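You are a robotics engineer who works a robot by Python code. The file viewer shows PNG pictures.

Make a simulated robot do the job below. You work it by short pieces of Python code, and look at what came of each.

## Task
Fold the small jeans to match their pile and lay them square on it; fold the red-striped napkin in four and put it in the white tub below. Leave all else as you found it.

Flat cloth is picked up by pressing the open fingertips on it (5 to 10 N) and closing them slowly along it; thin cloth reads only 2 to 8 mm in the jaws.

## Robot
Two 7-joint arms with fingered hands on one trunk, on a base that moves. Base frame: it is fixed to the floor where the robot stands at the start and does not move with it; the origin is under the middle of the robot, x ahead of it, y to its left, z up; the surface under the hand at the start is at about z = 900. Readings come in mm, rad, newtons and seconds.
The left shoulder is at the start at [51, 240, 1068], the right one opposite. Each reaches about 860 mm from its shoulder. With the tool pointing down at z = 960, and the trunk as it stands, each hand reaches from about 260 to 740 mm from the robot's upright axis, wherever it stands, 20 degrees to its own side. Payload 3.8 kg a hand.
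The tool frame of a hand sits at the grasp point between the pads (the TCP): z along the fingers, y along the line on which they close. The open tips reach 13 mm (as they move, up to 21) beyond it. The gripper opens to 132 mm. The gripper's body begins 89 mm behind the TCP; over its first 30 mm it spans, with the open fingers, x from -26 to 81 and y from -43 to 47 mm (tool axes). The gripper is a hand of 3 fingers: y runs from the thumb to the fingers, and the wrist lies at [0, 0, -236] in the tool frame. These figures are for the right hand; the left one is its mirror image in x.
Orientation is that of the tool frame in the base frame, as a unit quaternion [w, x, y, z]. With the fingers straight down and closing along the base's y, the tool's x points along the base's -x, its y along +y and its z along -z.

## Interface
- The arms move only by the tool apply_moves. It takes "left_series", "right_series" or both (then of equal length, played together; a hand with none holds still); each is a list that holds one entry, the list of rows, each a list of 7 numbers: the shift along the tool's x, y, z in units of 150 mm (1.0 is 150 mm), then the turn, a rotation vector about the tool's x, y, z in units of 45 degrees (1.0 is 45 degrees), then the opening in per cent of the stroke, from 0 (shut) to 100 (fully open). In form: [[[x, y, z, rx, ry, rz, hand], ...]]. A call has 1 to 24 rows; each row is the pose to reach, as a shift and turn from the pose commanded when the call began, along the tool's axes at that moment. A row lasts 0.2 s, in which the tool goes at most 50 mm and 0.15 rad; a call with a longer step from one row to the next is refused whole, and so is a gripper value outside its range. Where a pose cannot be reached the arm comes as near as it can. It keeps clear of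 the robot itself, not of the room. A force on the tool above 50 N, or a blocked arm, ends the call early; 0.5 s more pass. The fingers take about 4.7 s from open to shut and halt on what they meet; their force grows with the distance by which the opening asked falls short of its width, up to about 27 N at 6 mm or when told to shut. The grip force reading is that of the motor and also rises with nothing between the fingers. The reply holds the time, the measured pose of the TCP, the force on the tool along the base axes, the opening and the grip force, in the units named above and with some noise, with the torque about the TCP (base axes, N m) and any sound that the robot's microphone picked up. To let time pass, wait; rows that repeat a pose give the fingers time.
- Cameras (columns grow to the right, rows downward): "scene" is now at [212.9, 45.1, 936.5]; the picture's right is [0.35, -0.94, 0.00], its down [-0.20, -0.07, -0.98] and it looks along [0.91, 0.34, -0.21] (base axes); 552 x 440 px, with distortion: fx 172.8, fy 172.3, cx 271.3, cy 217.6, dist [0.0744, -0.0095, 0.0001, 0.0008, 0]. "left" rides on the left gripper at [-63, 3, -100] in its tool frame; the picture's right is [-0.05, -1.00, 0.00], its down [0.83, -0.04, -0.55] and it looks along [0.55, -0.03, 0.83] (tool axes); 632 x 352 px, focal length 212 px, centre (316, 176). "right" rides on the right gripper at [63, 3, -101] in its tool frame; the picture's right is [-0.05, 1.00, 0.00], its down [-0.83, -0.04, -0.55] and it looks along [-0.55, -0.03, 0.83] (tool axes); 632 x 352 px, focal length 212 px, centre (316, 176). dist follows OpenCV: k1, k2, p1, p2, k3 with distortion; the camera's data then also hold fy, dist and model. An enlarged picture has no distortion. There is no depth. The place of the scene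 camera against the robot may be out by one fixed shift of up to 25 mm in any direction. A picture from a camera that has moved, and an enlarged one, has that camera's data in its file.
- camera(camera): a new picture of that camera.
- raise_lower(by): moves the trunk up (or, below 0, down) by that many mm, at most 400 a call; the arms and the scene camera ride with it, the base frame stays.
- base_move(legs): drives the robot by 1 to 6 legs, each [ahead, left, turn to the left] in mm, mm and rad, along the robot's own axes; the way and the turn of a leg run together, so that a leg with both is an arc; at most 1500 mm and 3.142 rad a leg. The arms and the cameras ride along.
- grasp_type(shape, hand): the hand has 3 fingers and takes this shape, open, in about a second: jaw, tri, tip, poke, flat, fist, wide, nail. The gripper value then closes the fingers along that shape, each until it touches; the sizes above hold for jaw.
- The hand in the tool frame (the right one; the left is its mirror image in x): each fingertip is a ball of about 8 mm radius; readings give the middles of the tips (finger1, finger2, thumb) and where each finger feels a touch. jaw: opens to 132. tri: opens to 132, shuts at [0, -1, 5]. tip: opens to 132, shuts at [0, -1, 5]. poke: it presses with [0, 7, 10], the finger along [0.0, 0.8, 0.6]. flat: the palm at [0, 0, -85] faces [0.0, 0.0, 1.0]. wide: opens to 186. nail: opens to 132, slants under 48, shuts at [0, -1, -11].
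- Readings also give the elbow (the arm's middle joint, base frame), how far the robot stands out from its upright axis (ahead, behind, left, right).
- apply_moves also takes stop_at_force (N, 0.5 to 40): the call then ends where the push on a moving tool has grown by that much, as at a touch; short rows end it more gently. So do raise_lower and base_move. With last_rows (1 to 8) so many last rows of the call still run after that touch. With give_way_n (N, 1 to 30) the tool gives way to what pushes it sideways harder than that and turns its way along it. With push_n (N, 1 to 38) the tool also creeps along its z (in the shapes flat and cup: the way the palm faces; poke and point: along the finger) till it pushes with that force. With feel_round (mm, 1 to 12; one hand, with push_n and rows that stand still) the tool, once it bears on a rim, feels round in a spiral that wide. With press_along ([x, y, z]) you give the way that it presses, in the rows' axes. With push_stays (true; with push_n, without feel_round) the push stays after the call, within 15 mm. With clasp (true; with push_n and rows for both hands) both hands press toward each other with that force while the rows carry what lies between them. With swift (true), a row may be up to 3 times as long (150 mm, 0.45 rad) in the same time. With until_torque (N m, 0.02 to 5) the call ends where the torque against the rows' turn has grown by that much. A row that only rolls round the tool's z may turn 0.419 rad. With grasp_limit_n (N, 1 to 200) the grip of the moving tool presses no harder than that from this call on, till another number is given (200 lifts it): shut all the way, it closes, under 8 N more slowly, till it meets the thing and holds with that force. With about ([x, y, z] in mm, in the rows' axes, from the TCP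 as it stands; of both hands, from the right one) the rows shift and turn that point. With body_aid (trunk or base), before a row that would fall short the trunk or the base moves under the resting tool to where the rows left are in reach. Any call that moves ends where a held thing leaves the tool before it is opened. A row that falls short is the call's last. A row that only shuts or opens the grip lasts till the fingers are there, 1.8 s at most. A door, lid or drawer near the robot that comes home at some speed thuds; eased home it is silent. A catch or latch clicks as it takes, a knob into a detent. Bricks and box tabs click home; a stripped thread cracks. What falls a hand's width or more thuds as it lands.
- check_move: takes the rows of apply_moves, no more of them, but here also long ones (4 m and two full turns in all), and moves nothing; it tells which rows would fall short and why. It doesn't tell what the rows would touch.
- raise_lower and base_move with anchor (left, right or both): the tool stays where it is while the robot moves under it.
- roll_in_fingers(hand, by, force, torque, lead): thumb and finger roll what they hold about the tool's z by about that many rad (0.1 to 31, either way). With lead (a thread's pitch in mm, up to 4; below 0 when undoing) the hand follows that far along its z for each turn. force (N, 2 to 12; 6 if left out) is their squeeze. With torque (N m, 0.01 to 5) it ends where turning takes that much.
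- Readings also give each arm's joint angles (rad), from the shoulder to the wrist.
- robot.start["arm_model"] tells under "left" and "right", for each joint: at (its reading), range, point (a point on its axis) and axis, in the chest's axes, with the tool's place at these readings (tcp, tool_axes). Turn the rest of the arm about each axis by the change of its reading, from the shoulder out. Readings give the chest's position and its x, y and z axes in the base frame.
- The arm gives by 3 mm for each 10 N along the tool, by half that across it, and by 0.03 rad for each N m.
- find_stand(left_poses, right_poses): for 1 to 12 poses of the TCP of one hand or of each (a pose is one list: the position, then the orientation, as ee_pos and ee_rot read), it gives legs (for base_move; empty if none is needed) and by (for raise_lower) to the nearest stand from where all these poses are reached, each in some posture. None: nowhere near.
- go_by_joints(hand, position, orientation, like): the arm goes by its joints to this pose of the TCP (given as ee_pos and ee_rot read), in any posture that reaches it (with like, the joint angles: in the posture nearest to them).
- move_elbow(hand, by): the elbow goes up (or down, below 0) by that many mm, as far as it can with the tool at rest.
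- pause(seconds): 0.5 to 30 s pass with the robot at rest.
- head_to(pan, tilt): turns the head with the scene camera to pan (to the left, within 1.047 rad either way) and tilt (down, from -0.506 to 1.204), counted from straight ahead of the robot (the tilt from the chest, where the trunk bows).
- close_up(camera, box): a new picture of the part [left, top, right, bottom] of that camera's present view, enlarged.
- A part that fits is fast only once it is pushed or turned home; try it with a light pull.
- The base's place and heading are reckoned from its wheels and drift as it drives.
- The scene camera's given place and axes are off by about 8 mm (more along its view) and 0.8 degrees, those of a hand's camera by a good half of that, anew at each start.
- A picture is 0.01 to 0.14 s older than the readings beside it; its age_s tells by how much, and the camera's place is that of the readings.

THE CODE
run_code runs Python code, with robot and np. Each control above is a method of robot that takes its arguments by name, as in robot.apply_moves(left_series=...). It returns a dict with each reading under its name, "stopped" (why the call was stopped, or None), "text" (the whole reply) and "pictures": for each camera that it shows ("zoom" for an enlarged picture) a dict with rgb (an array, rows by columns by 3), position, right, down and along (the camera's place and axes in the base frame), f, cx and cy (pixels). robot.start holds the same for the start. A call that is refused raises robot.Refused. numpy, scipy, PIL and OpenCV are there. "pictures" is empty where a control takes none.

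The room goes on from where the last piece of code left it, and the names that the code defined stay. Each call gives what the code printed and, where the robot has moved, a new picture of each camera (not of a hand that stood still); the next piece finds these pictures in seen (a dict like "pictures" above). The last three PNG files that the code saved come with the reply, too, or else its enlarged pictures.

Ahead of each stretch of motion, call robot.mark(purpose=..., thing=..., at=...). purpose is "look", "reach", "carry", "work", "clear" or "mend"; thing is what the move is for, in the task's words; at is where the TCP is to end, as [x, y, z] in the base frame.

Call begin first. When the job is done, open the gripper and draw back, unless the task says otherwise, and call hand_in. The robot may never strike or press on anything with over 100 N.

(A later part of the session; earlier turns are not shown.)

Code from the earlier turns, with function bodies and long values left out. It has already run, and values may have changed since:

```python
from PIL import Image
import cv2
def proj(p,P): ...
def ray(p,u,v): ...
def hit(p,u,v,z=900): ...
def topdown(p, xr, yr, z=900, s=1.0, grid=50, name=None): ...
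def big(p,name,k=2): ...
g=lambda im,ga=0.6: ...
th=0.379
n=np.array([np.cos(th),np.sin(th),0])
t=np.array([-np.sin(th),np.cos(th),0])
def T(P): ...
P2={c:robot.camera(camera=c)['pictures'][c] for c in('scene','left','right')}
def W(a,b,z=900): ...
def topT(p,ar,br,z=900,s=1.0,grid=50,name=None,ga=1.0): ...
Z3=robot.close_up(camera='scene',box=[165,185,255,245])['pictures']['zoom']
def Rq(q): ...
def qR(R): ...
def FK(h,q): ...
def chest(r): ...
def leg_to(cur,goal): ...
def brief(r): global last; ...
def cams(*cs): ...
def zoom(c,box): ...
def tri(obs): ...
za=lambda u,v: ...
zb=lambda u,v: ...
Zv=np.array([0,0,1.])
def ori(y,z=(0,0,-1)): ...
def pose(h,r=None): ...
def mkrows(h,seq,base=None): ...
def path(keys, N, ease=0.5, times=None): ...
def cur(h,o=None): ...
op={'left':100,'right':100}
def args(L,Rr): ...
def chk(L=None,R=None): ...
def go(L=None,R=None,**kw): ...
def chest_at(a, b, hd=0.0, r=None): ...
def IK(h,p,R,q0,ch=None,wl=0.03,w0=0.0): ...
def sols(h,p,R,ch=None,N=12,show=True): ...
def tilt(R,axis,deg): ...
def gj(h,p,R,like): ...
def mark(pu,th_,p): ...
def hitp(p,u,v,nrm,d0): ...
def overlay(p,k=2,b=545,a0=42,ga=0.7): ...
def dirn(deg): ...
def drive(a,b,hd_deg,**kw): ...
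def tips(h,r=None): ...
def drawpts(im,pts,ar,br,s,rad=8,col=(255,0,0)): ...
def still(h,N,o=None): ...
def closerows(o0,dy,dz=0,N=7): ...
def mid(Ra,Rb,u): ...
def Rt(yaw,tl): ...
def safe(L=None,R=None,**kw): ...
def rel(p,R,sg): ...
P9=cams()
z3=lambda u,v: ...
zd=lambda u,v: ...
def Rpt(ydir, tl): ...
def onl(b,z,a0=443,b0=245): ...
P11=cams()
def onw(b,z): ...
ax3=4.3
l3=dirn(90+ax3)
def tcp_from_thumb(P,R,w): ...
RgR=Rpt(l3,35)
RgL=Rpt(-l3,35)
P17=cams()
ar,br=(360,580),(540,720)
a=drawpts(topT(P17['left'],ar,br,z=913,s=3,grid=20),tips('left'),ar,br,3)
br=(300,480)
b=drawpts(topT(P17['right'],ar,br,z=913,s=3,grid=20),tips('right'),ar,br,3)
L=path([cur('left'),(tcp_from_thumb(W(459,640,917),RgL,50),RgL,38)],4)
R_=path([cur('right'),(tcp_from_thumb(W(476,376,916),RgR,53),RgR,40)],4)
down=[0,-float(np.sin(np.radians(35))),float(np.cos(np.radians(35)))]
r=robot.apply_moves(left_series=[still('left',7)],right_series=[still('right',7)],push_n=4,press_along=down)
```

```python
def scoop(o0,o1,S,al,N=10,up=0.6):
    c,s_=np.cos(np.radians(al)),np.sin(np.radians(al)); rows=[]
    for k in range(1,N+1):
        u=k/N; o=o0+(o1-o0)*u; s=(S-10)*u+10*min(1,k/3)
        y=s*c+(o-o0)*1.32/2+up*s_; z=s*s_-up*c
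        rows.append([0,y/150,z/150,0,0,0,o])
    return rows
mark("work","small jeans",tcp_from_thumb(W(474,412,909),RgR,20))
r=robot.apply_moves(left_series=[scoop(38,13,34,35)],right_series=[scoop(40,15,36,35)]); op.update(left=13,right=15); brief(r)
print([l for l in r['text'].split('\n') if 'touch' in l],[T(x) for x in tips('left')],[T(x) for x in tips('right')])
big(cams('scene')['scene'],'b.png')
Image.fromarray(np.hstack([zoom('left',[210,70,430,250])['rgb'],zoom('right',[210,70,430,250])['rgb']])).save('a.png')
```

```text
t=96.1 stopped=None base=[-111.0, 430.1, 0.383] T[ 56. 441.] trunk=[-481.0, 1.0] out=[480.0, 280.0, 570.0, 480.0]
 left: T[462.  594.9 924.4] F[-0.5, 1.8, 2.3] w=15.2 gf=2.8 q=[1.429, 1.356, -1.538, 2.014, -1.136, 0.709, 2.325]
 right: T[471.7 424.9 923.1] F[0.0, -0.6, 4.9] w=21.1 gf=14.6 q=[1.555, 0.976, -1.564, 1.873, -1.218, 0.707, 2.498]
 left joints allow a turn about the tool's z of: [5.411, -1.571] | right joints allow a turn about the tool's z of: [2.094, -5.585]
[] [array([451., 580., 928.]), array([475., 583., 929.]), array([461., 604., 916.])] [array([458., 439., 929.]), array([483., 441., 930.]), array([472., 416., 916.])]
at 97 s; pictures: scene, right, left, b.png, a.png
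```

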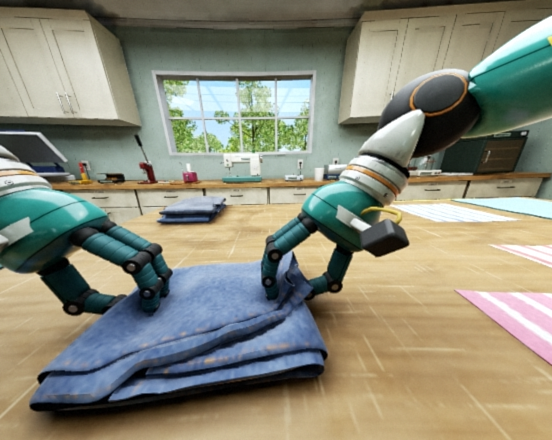

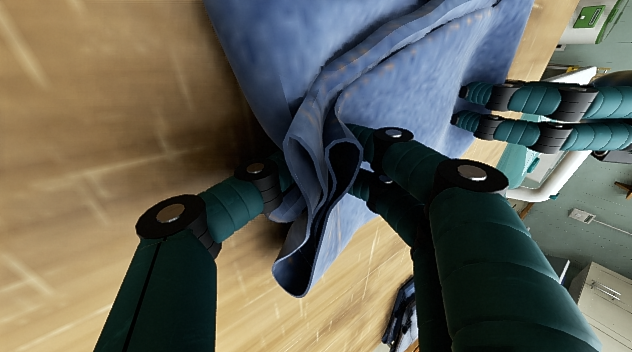

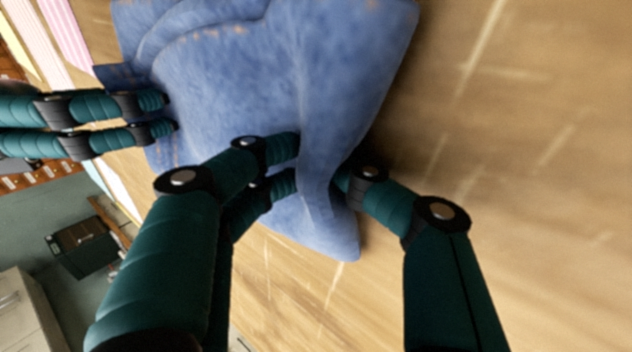

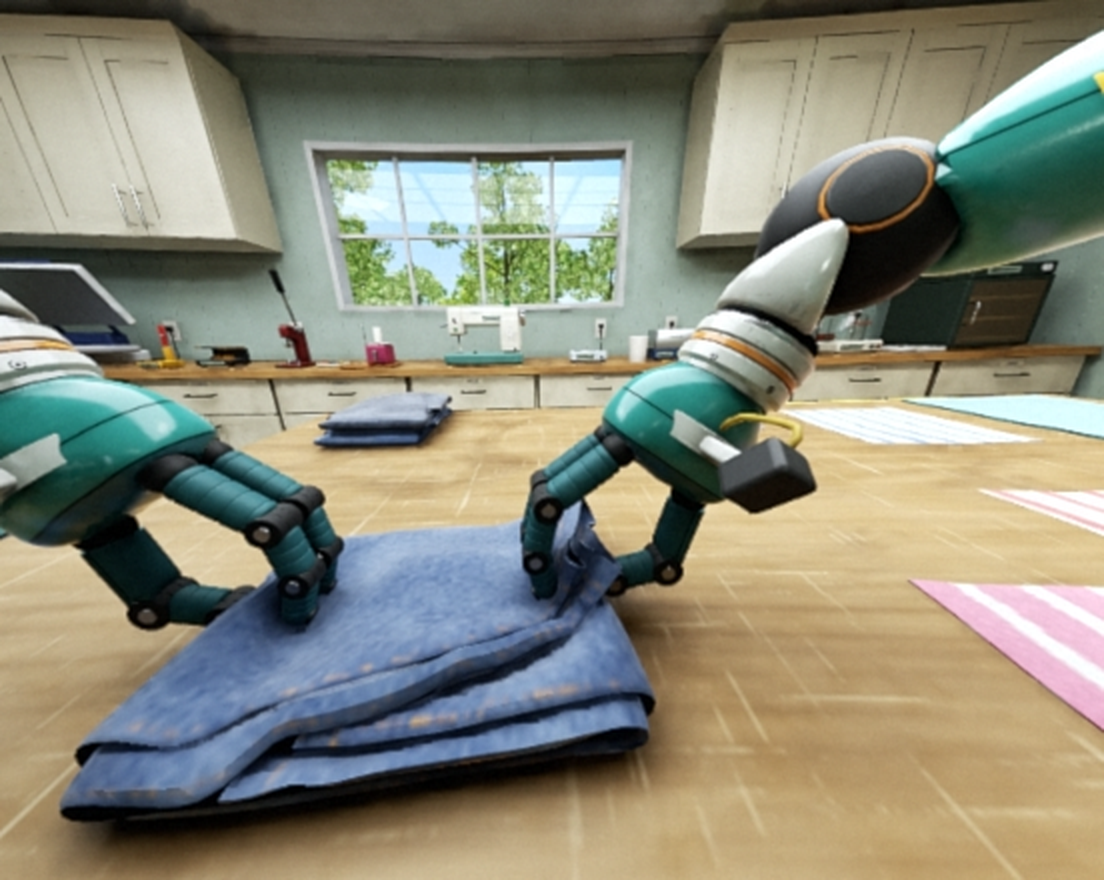

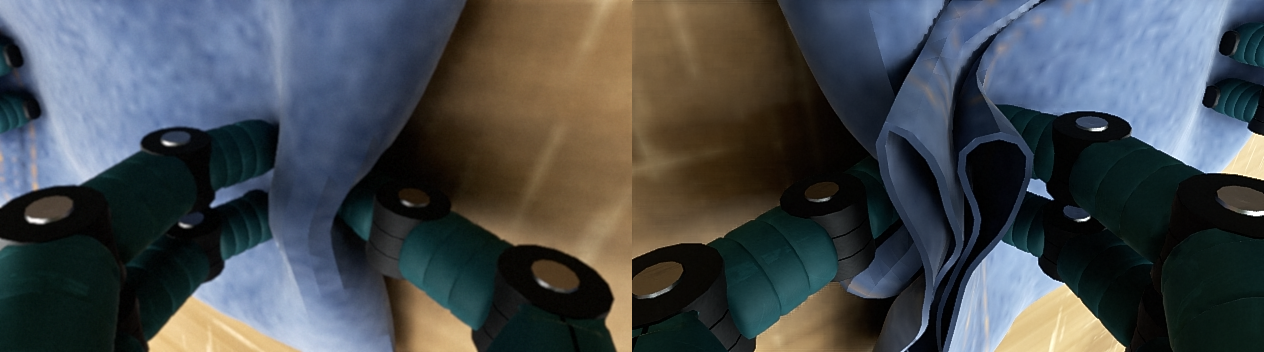

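```python
r=robot.apply_moves(left_series=[still('left',1,0)],right_series=[still('right',1,0)]); op.update(left=0,right=0); brief(r)
pl_,Rl_=pose('left'); pr_,Rr_=pose('right')
mark("carry","small jeans",pr_+100*Zv)
L=path([cur('left'),(pl_+100*Zv+2*l3,Rpt(-l3,40),0)],8); R_=path([cur('right'),(pr_+101*Zv-2*l3,Rpt(l3,40),0)],8)
r=safe(L,R_)
P18=cams(); big(P18['scene'],'a.png')
```

```text
t=97.9 stopped=None base=[-111.1, 430.1, 0.383] T[ 56. 441.] trunk=[-481.0, 1.0] out=[480.0, 280.0, 570.0, 480.0]
 left: T[462.2 594.  924.6] F[0.3, 0.3, 2.5] w=12.1 gf=27.1 q=[1.429, 1.356, -1.536, 2.014, -1.136, 0.707, 2.325]
 right: T[471.7 425.5 923.2] F[-0.6, 0.5, 4.2] w=16.4 gf=26.8 q=[1.555, 0.974, -1.564, 1.873, -1.22, 0.707, 2.499]
 left joints allow a turn about the tool's z of: [5.411, -1.571] | right joints allow a turn about the tool's z of: [2.094, -5.585]
t=100.0 stopped=None base=[-111.0, 430.1, 0.383] T[ 56. 441.] trunk=[-481.0, 1.0] out=[480.0, 280.0, 580.0, 500.0]
 left: T[ 461.8  595.5 1023.6] F[1.3, -1.8, -0.6] w=12.1 gf=27.0 q=[1.513, 1.475, -1.393, 2.039, -0.922, 0.855, 2.281]
 right: T[ 471.8  424.6 1022.6] F[-1.4, 3.0, -1.7] w=16.4 gf=26.9 q=[1.641, 1.084, -1.424, 1.916, -1.042, 0.82, 2.475]
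 left joints allow a turn about the tool's z of: [5.411, -1.396] | right joints allow a turn about the tool's z of: [1.745, -5.585]
at 100 s; pictures: scene, right, left, a.png
```

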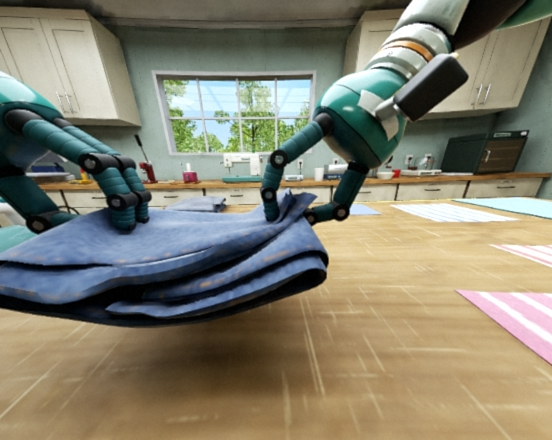

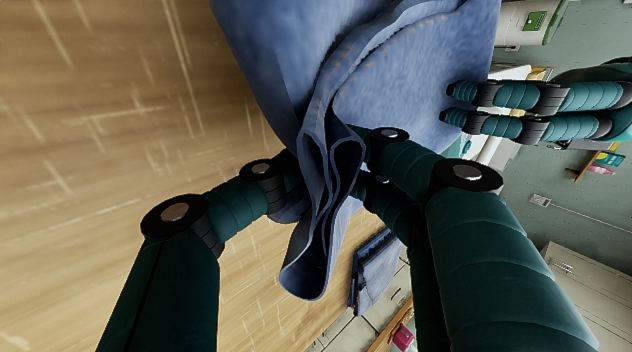

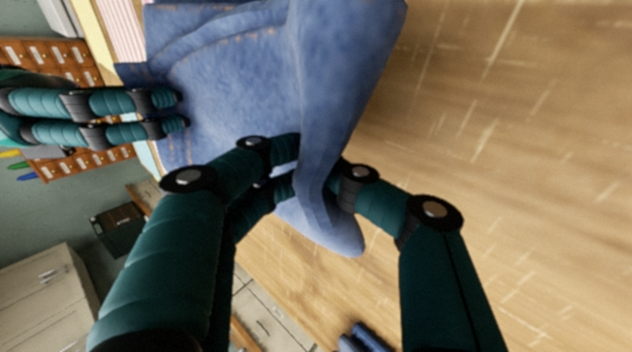

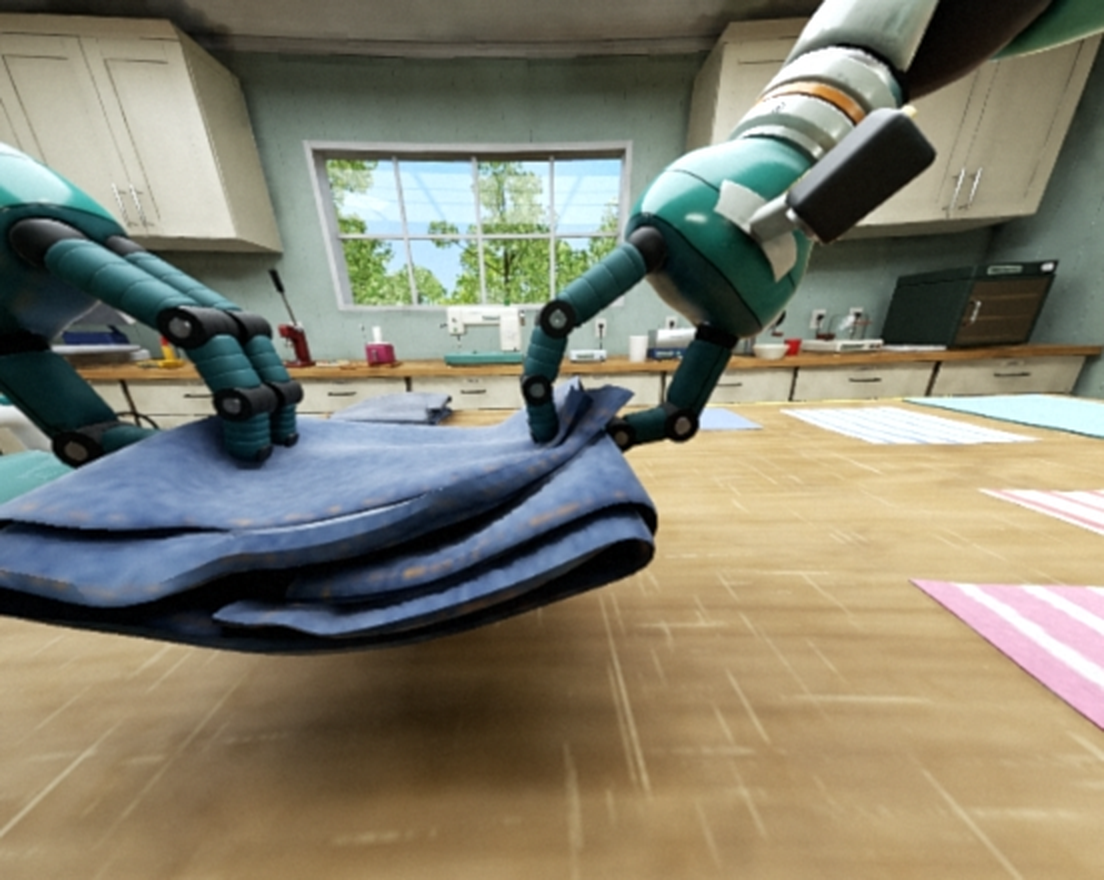

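```python
def route(pts,**kw):
    c=list(last['robot x, y, heading']); legs=[]
    for a,b,hd in pts:
        G=W(a,b,0); gl=(G[0],G[1],th+np.radians(hd)); legs.append(leg_to(c,gl)); c=gl
    print(np.round(legs,2))
    r=robot.base_move(legs=legs,**kw); brief(r); return r
mark("carry","small jeans",W(1030,720,975))
r=route([(-50,-690,0),(289,-1030,90)])
r=robot.head_to(pan=-0.8,tilt=0.5); brief(r)
P19=cams(); big(P19['scene'],'a.png')
_=topT(P19['scene'],(200,2600),(-2400,200),z=0,s=0.4,grid=200,name='b.png',ga=0.8)
```

```text
[[-1.08270e+02 -1.13043e+03 -0.00000e+00]
 [-7.90000e-01 -5.33290e+02  1.57000e+00]]
t=115.1 stopped=None base=[640.2, -869.2, 1.904] T[  273. -1044.] trunk=[-480.0, 1.0] out=[480.0, 280.0, 580.0, 500.0]
 left: T[ 141.3 -633.8 1024. ] F[2.0, 1.5, -0.4] w=10.9 gf=26.4 q=[1.513, 1.475, -1.391, 2.039, -0.92, 0.855, 2.279]
 right: T[ 312.2 -632.9 1023.2] F[-3.3, -1.1, -1.5] w=16.0 gf=26.8 q=[1.641, 1.084, -1.422, 1.916, -1.04, 0.82, 2.475]
 cut short: leg 2
t=116.6 stopped=None base=[640.1, -869.2, 1.904] T[  273. -1044.] trunk=[-480.0, 1.0] out=[480.0, 280.0, 580.0, 500.0]
 left: T[ 141.1 -633.6 1023.3] F[0.9, 0.9, -0.6] w=10.1 gf=26.8 q=[1.513, 1.473, -1.393, 2.039, -0.923, 0.853, 2.283]
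 right: T[ 310.7 -632.8 1022.6] F[-2.1, -0.9, -1.4] w=15.6 gf=26.9 q=[1.641, 1.08, -1.424, 1.915, -1.04, 0.82, 2.477]
at 117 s; pictures: scene, right, left, a.png, b.png
```

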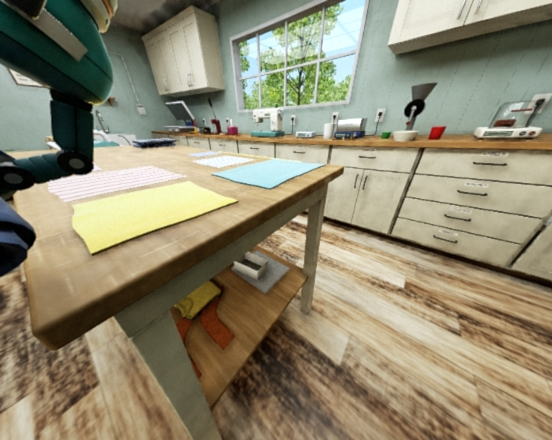

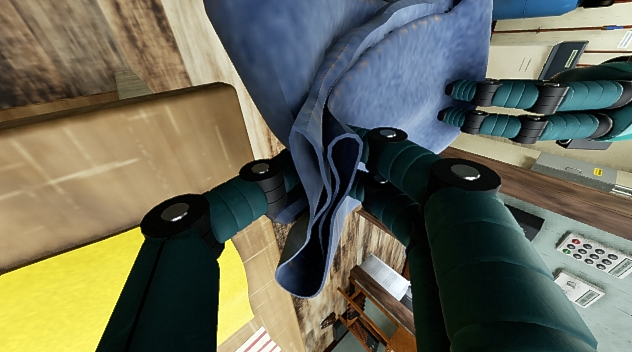

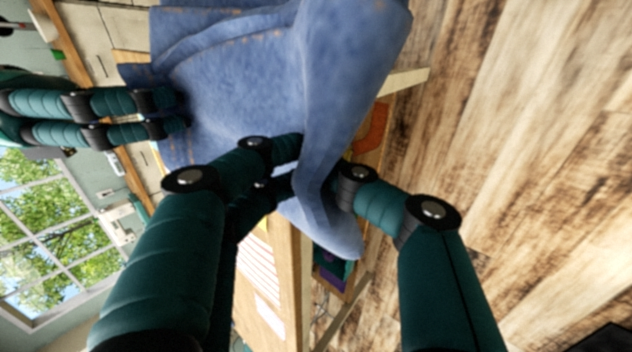

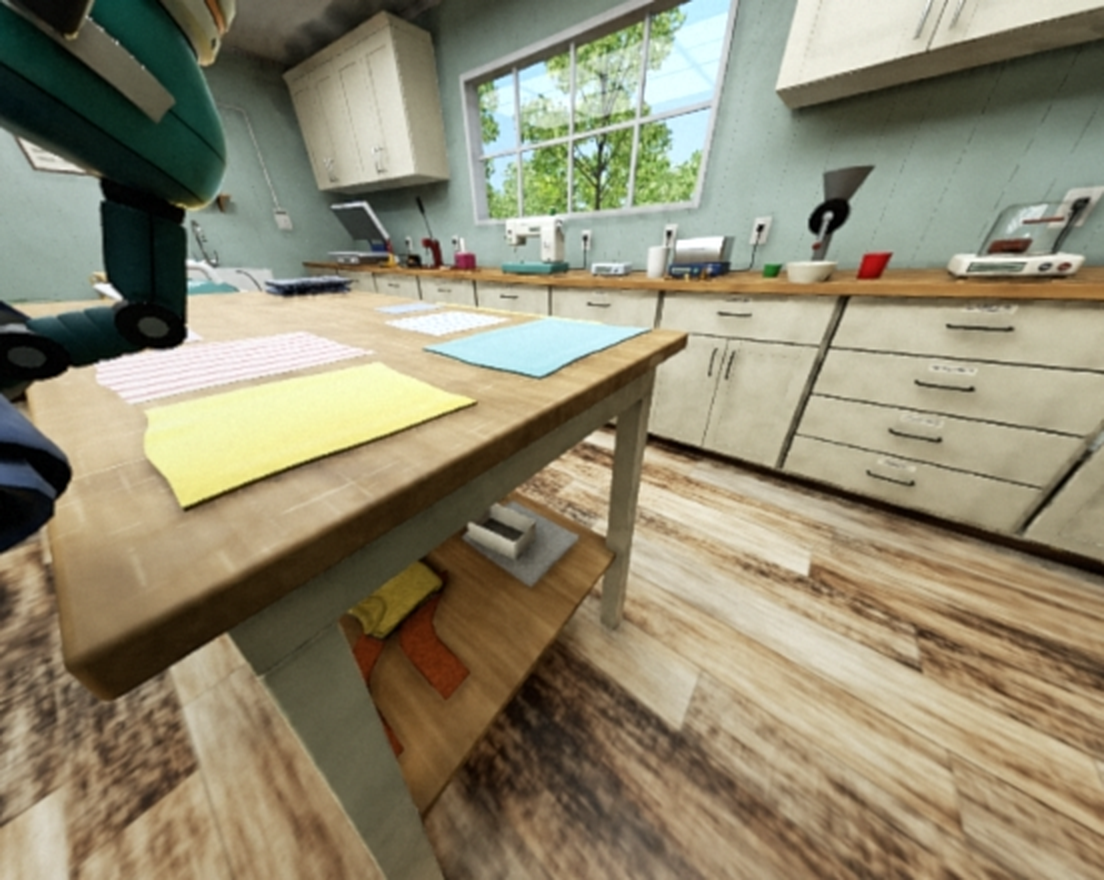

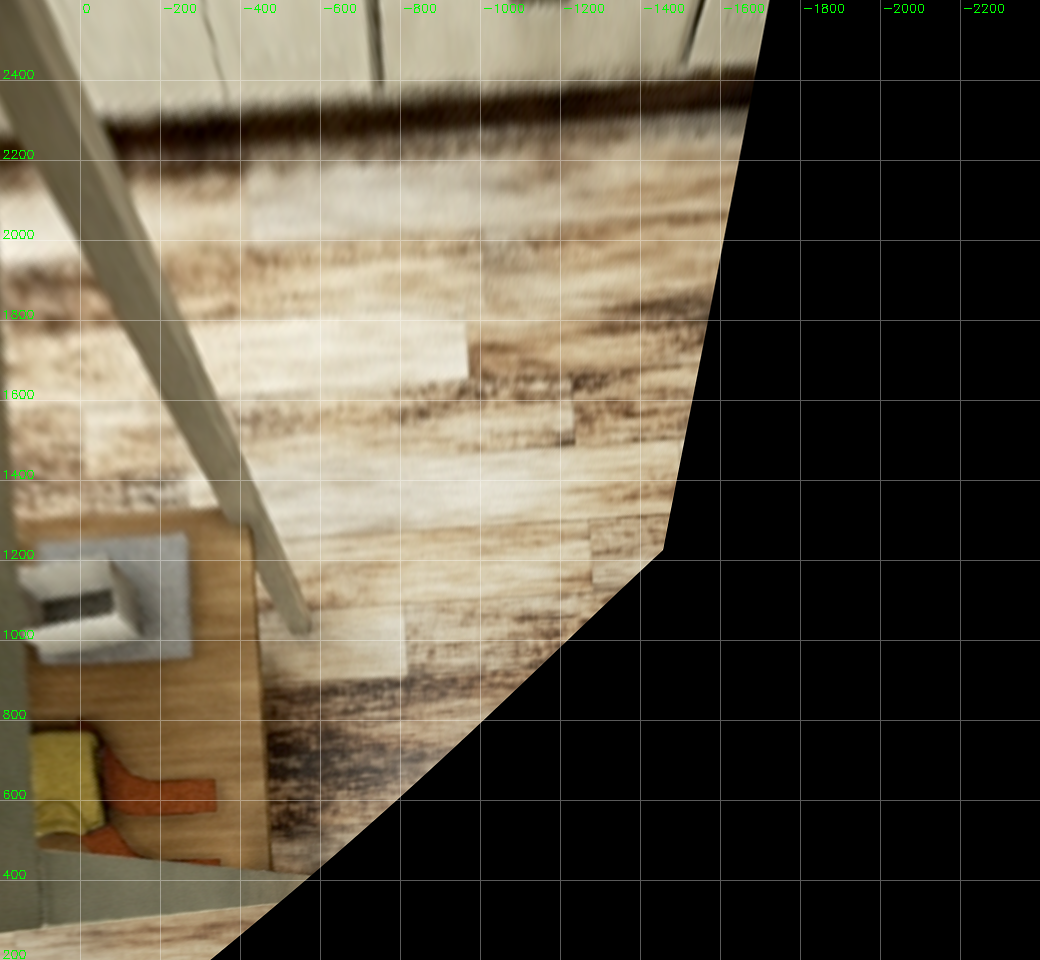

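```python
ps=P19['scene']
for nm,uv in [('front right',(68,662)),('far right',(687,336)),('front edge',(27,388)),('yellow',(186,506)),('yellow2',(476,402)),('turq',(538,377)),('turq2',(655,328)),('napkin',(374,353)),('napkin2',(133,403))]:
    print(nm,T(hit(ps,uv[0]/2,uv[1]/2,900)),T(hit(ps,uv[0]/2,uv[1]/2,894)))
_=topT(ps,(200,1200),(-800,200),z=896,s=0.6,grid=100,name='a.png')
_=topT(P2['right'],(200,1200),(-800,200),z=900,s=0.6,grid=100,name='b.png')
Image.fromarray(g(zoom('scene',[200,220,320,320])['rgb'],0.7)).resize((1104,886),Image.LANCZOS).save('c.png')
```

```text
front right [ 313. -656.  900.] [ 311. -648.  894.]
far right [1055. -616.  900.] [1082. -607.  894.]
front edge [ 291. -182.  900.] [ 288. -156.  894.]
yellow [ 358. -564.  900.] [ 357. -552.  894.]
yellow2 [ 590. -565.  900.] [ 598. -554.  894.]
turq [ 698. -560.  900.] [ 711. -548.  894.]
turq2 [1087. -537.  900.] [1115. -525.  894.]
napkin [ 608. -291.  900.] [ 618. -268.  894.]
napkin2 [ 355. -313.  900.] [ 355. -292.  894.]
at 117 s; pictures: a.png, b.png, c.png
```

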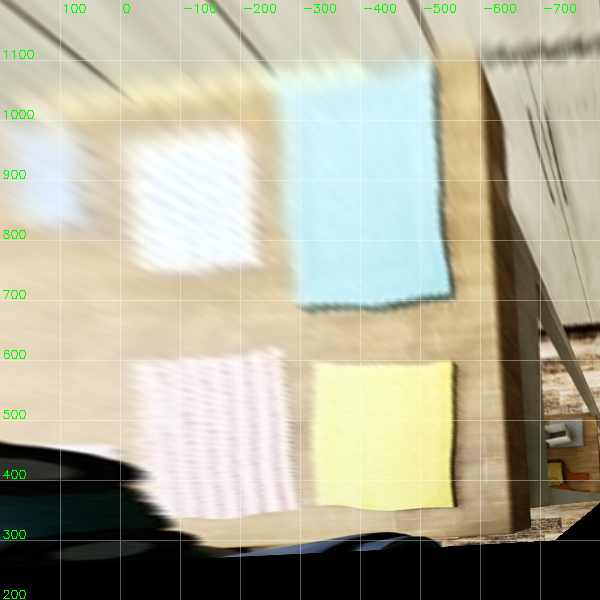

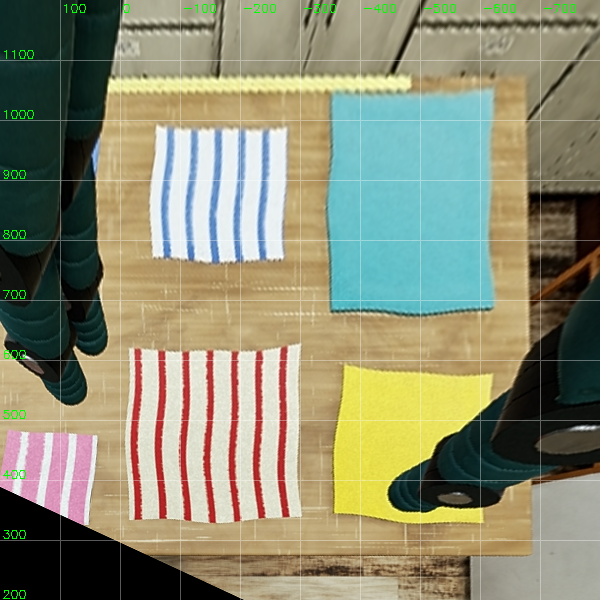

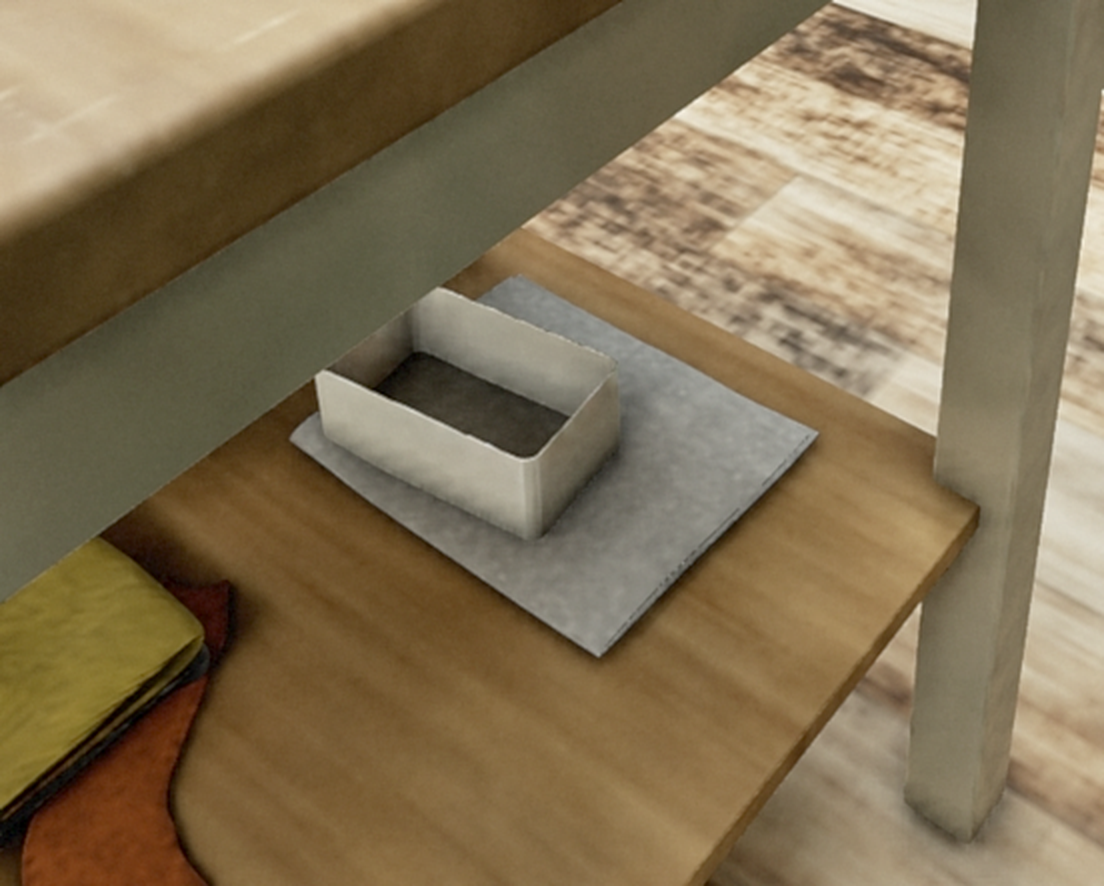

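```python
O=np.zeros(3)
def W(a,b,z=900): return O+a*n+b*t+np.array([0,0,z])
def Tf(P): P=np.asarray(P,float)-O; return np.array([P@n,P@t,P[2]])
def T(P): return np.round(Tf(P),0)
def topT(p,ar,br,z=900,s=1.0,grid=50,name=None,ga=1.0):
    q=dict(p); R=np.array([n,t,[0,0,1]])
    for k in('right','down','along'): q[k]=R@np.asarray(p[k])
    q['position']=R@(p['position']-O)
    if ga!=1: q['rgb']=g(p['rgb'],ga)
    return topdown(q,ar,br,z,s,grid,name)
def drawpts(im,pts,ar,br,s,rad=8,col=(255,0,0)):
    for P in pts:
        a,b,_=Tf(P); cv2.circle(im,(int((br[1]-b)*s),int((ar[1]-a)*s)),int(rad*s),col,1)
    return im
def brief(r):
    global last; last=r
    s=f"t={r['time']} stopped={r['stopped']} base T{T(list(r['robot x, y, heading'][:2])+[0])[:2]} hd={np.degrees(r['robot x, y, heading'][2]-th):.1f} trunk={r.get('trunk travel left (down, up)')} out={r.get('stands out')}"
    for h in('left','right'):
        s+=f"\n {h}: T{np.round(Tf(r[h+'_ee_pos']),1)} F{r[h+'_ft_force']} w={r[h+'_grip_width']} gf={r[h+'_finger_force']} q={r[h+'_joint angles']}"
    known=('time','left_','right_','trunk travel','robot x','stands out','chest ','head pan','left joints','right joints')
    ex=[l for l in r['text'].split('\n') if not l.startswith(known)]
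    print(s+('\n '+' | '.join(ex) if ex else ''))
def reanchor(true,obs):
    global O,th,n,t
    A=np.array(true,float); B=np.array([W(a,b,0)[:2] for a,b in obs]); ca,cb=A.mean(0),B.mean(0)
    H=(A-ca).T@(B-cb); ang=np.arctan2(H[0,1]-H[1,0],H[0,0]+H[1,1])
    print('turned by',round(np.degrees(ang-th),2)); th=ang
    n=np.array([np.cos(th),np.sin(th),0]); t=np.array([-np.sin(th),np.cos(th),0])
    O=np.r_[cb,0]-ca[0]*n-ca[1]*t
    print('resid',np.round([Tf(np.r_[b,0])[:2]-a for a,b in zip(A,B)]).tolist())
reanchor([(283,-685),(1075,-680),(341,-605),(583,-620),(692,-622),(633,-300),(344,-300)],[(311,-652),(1070,-611),(357,-556),(595,-557),(706,-552),(614,-278),(355,-299)])
brief(last)
r=route([(1300,-1060,90),(1490,-800,90),(1490,-450,90)])
r=robot.head_to(pan=0.8,tilt=0.55); brief(r)
P20=cams(); big(P20['scene'],'a.png')
```

```text
turned by 3.32
resid [[12.0, 5.0], [-20.0, -3.0], [5.0, 18.0], [1.0, 18.0], [3.0, 19.0], [-14.0, -25.0], [15.0, -31.0]]
t=116.6 stopped=None base T[  234. -1070.] hd=84.1 trunk=[-480.0, 1.0] out=[480.0, 280.0, 580.0, 500.0]
 left: T[ 126.  -652.2 1023.3] F[0.9, 0.9, -0.6] w=10.1 gf=26.8 q=[1.513, 1.473, -1.393, 2.039, -0.923, 0.853, 2.283]
 right: T[ 295.4 -661.2 1022.6] F[-2.1, -0.9, -1.4] w=15.6 gf=26.9 q=[1.641, 1.08, -1.424, 1.915, -1.04, 0.82, 2.477]
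[[ 6.52400e+01 -1.06458e+03  1.00000e-01]
 [ 2.60000e+02 -1.90000e+02  0.00000e+00]
 [ 3.50000e+02  0.00000e+00  0.00000e+00]]
t=131.1 stopped=None base T[1475. -461.] hd=91.2 trunk=[-480.0, 1.0] out=[480.0, 280.0, 580.0, 500.0]
 left: T[1307.5  -54.9 1022.9] F[0.8, 1.2, -0.5] w=10.1 gf=26.4 q=[1.513, 1.473, -1.393, 2.039, -0.923, 0.853, 2.283]
 right: T[1476.4  -41.4 1021.8] F[-2.2, -0.9, -1.3] w=15.6 gf=26.7 q=[1.641, 1.08, -1.424, 1.915, -1.04, 0.82, 2.477]
t=133.3 stopped=None base T[1475. -460.] hd=91.2 trunk=[-480.0, 1.0] out=[480.0, 280.0, 580.0, 500.0]
 left: T[1307.9  -55.2 1023. ] F[0.4, 0.9, -0.6] w=10.1 gf=27.1 q=[1.513, 1.471, -1.393, 2.039, -0.925, 0.852, 2.285]
 right: T[1476.   -41.7 1021.8] F[-1.7, -1.0, -1.3] w=15.6 gf=27.4 q=[1.641, 1.08, -1.424, 1.915, -1.04, 0.819, 2.48]
at 133 s; pictures: scene, right, left, a.png
```

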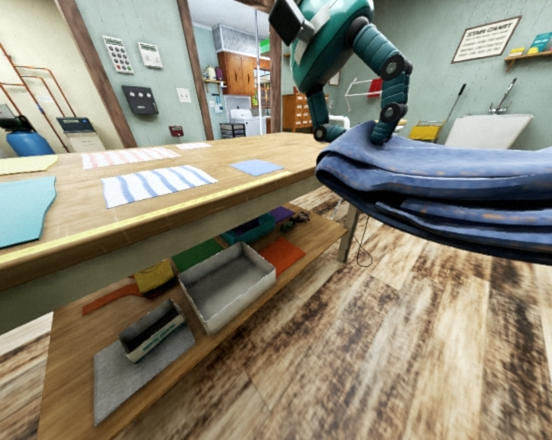

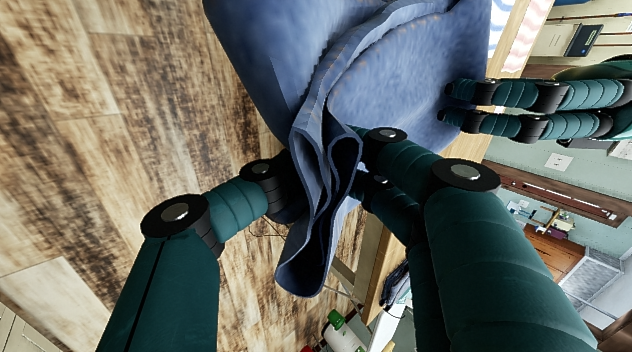

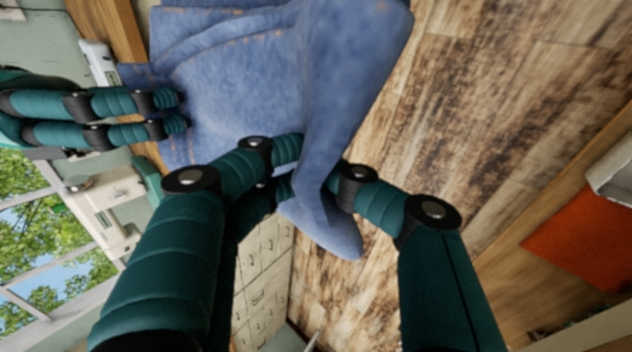

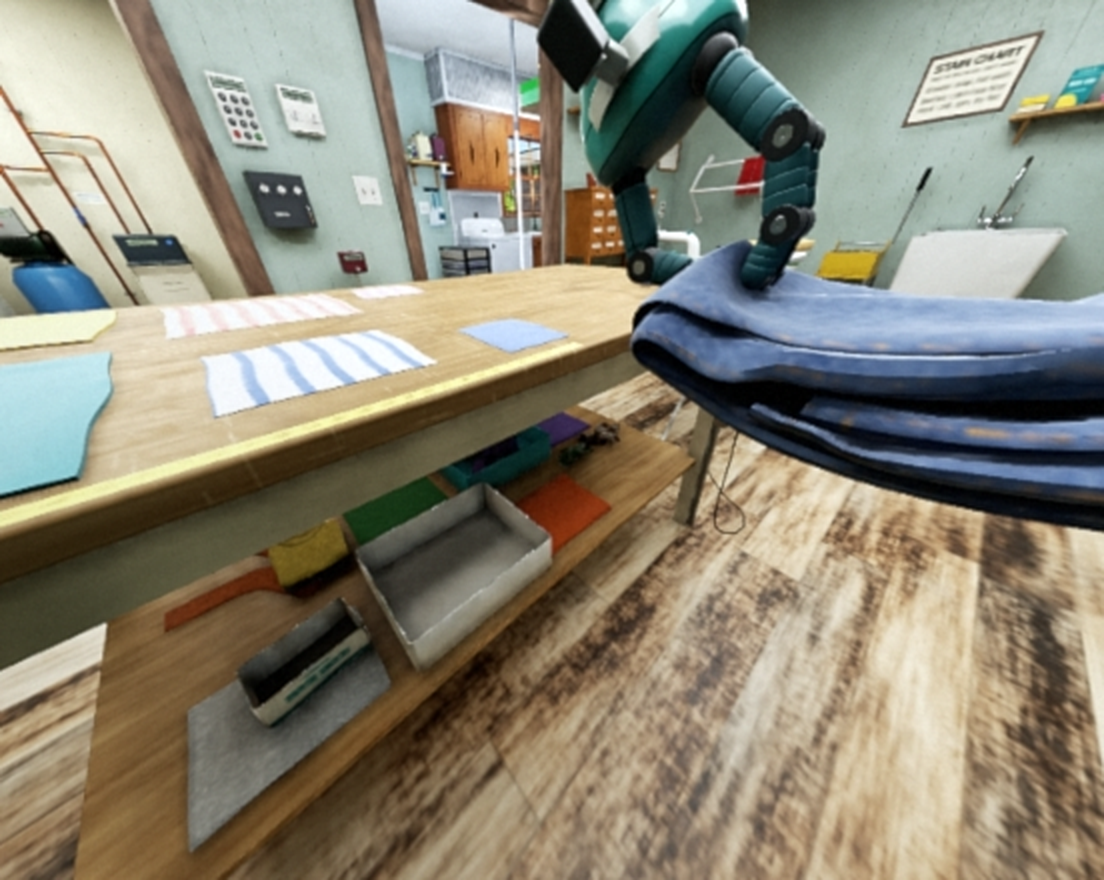

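```python
ps=P20['scene']
ZT=zoom('scene',[100,220,320,380]); Image.fromarray(g(ZT['rgb'],0.75)).resize((1104,886),Image.LANCZOS).save('a.png')
_=topT(ps,(200,1300),(-700,1000),z=896,s=0.7,grid=100,name='b.png')
_=topT(ps,(200,1500),(-700,1000),z=300,s=0.7,grid=100,name='c.png',ga=0.75)
```

```text
at 133 s; pictures: a.png, b.png, c.png
```

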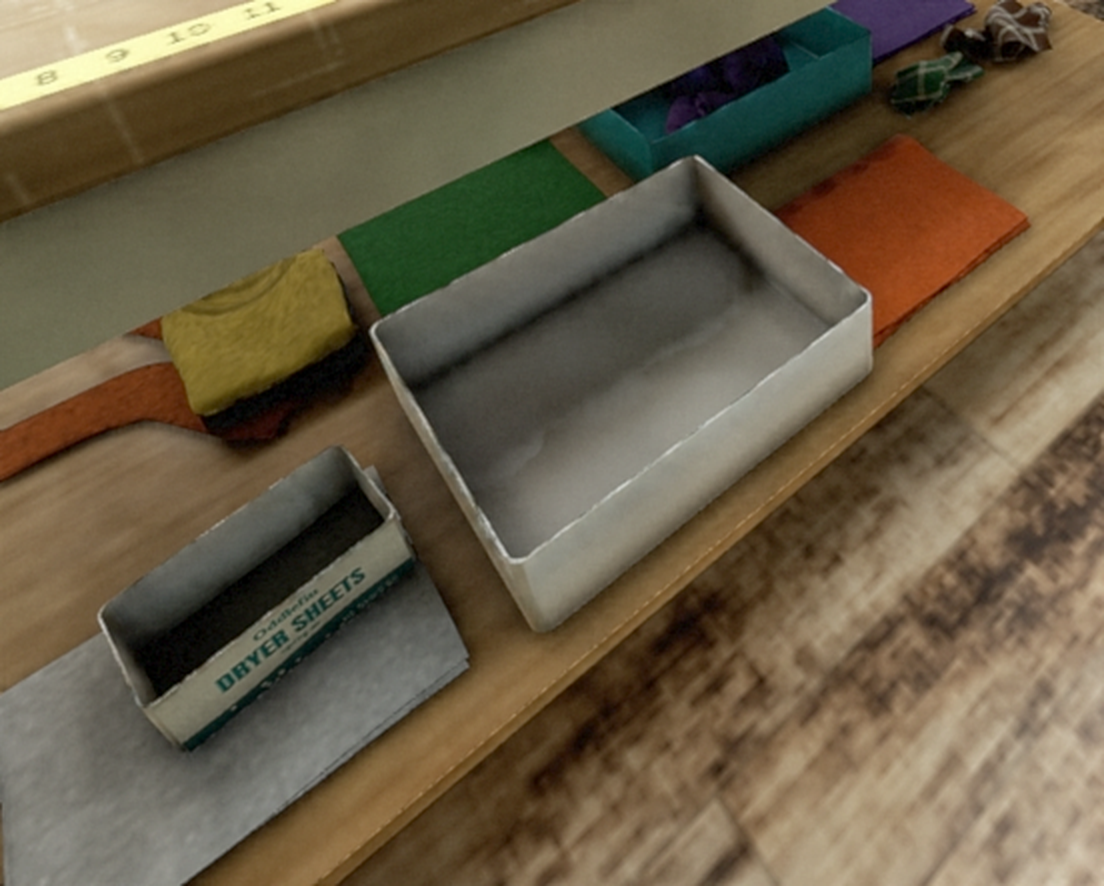

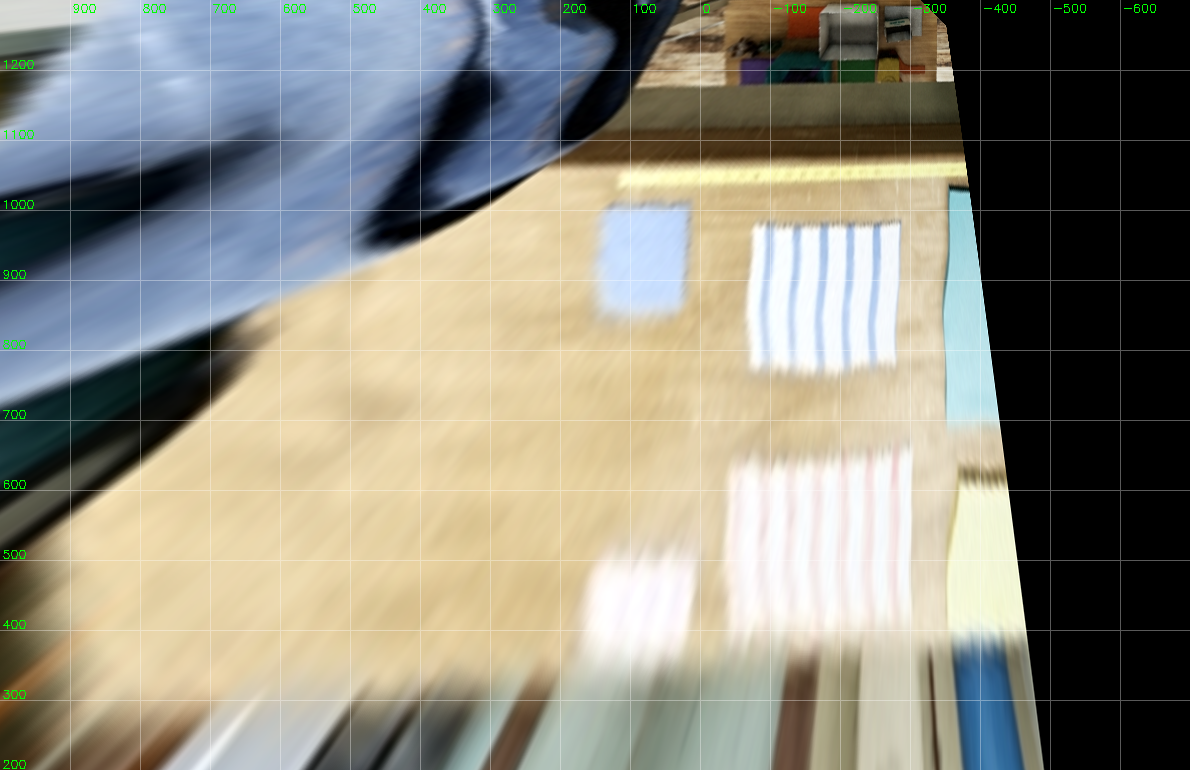

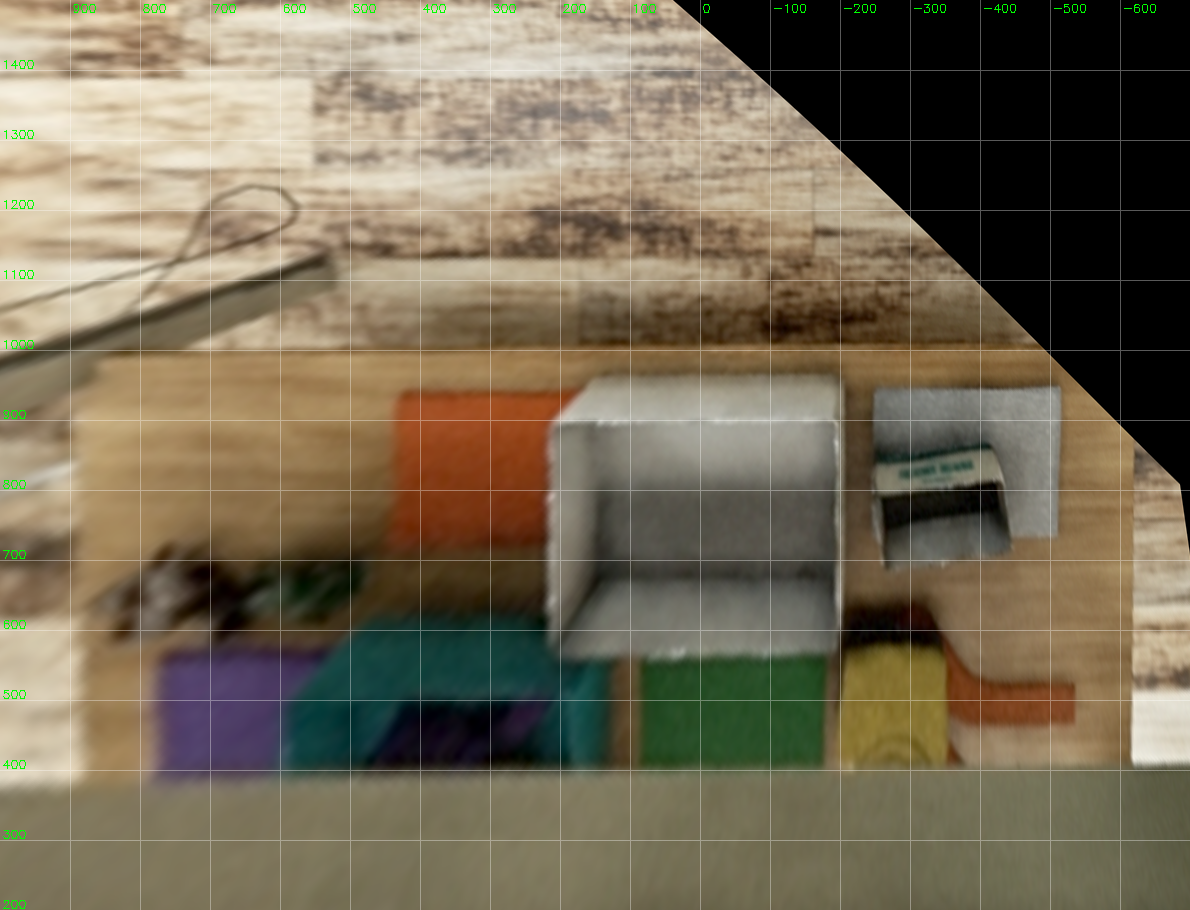

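```python
mark("carry","small jeans",W(1030,720,975))
r=route([(1335,390,108)])
r=robot.head_to(pan=0.75,tilt=0.3); brief(r)
P21=cams(); big(P21['scene'],'a.png')
a=topT(P21['left'],(700,1200),(500,1000),z=945,s=1.3,grid=50); b=topT(P21['scene'],(700,1200),(500,1000),z=942,s=1.3,grid=50)
Image.fromarray(np.hstack([a,b])).save('b.png')
```

```text
[[ 8.65e+02 -3.53e+00  2.90e-01]]
t=138.1 stopped=None base T[1322.  378.] hd=108.9 trunk=[-480.0, 1.0] out=[480.0, 280.0, 580.0, 500.0]
 left: T[1047.3  716.8 1023.3] F[0.4, 0.7, -0.6] w=9.8 gf=27.2 q=[1.513, 1.471, -1.393, 2.039, -0.925, 0.852, 2.285]
 right: T[1203.9  779.6 1022.3] F[-1.3, -1.6, -1.1] w=15.6 gf=26.5 q=[1.641, 1.079, -1.424, 1.915, -1.04, 0.819, 2.48]
t=139.3 stopped=None base T[1322.  378.] hd=108.9 trunk=[-480.0, 1.0] out=[480.0, 280.0, 580.0, 500.0]
 left: T[1047.1  718.1 1022.3] F[-0.1, 0.9, -0.7] w=9.8 gf=27.4 q=[1.513, 1.47, -1.395, 2.039, -0.927, 0.852, 2.286]
 right: T[1203.1  780.5 1021.7] F[-1.2, -1.1, -1.3] w=15.6 gf=26.8 q=[1.639, 1.079, -1.426, 1.913, -1.042, 0.817, 2.482]
at 139 s; pictures: scene, right, left, a.png, b.png
```

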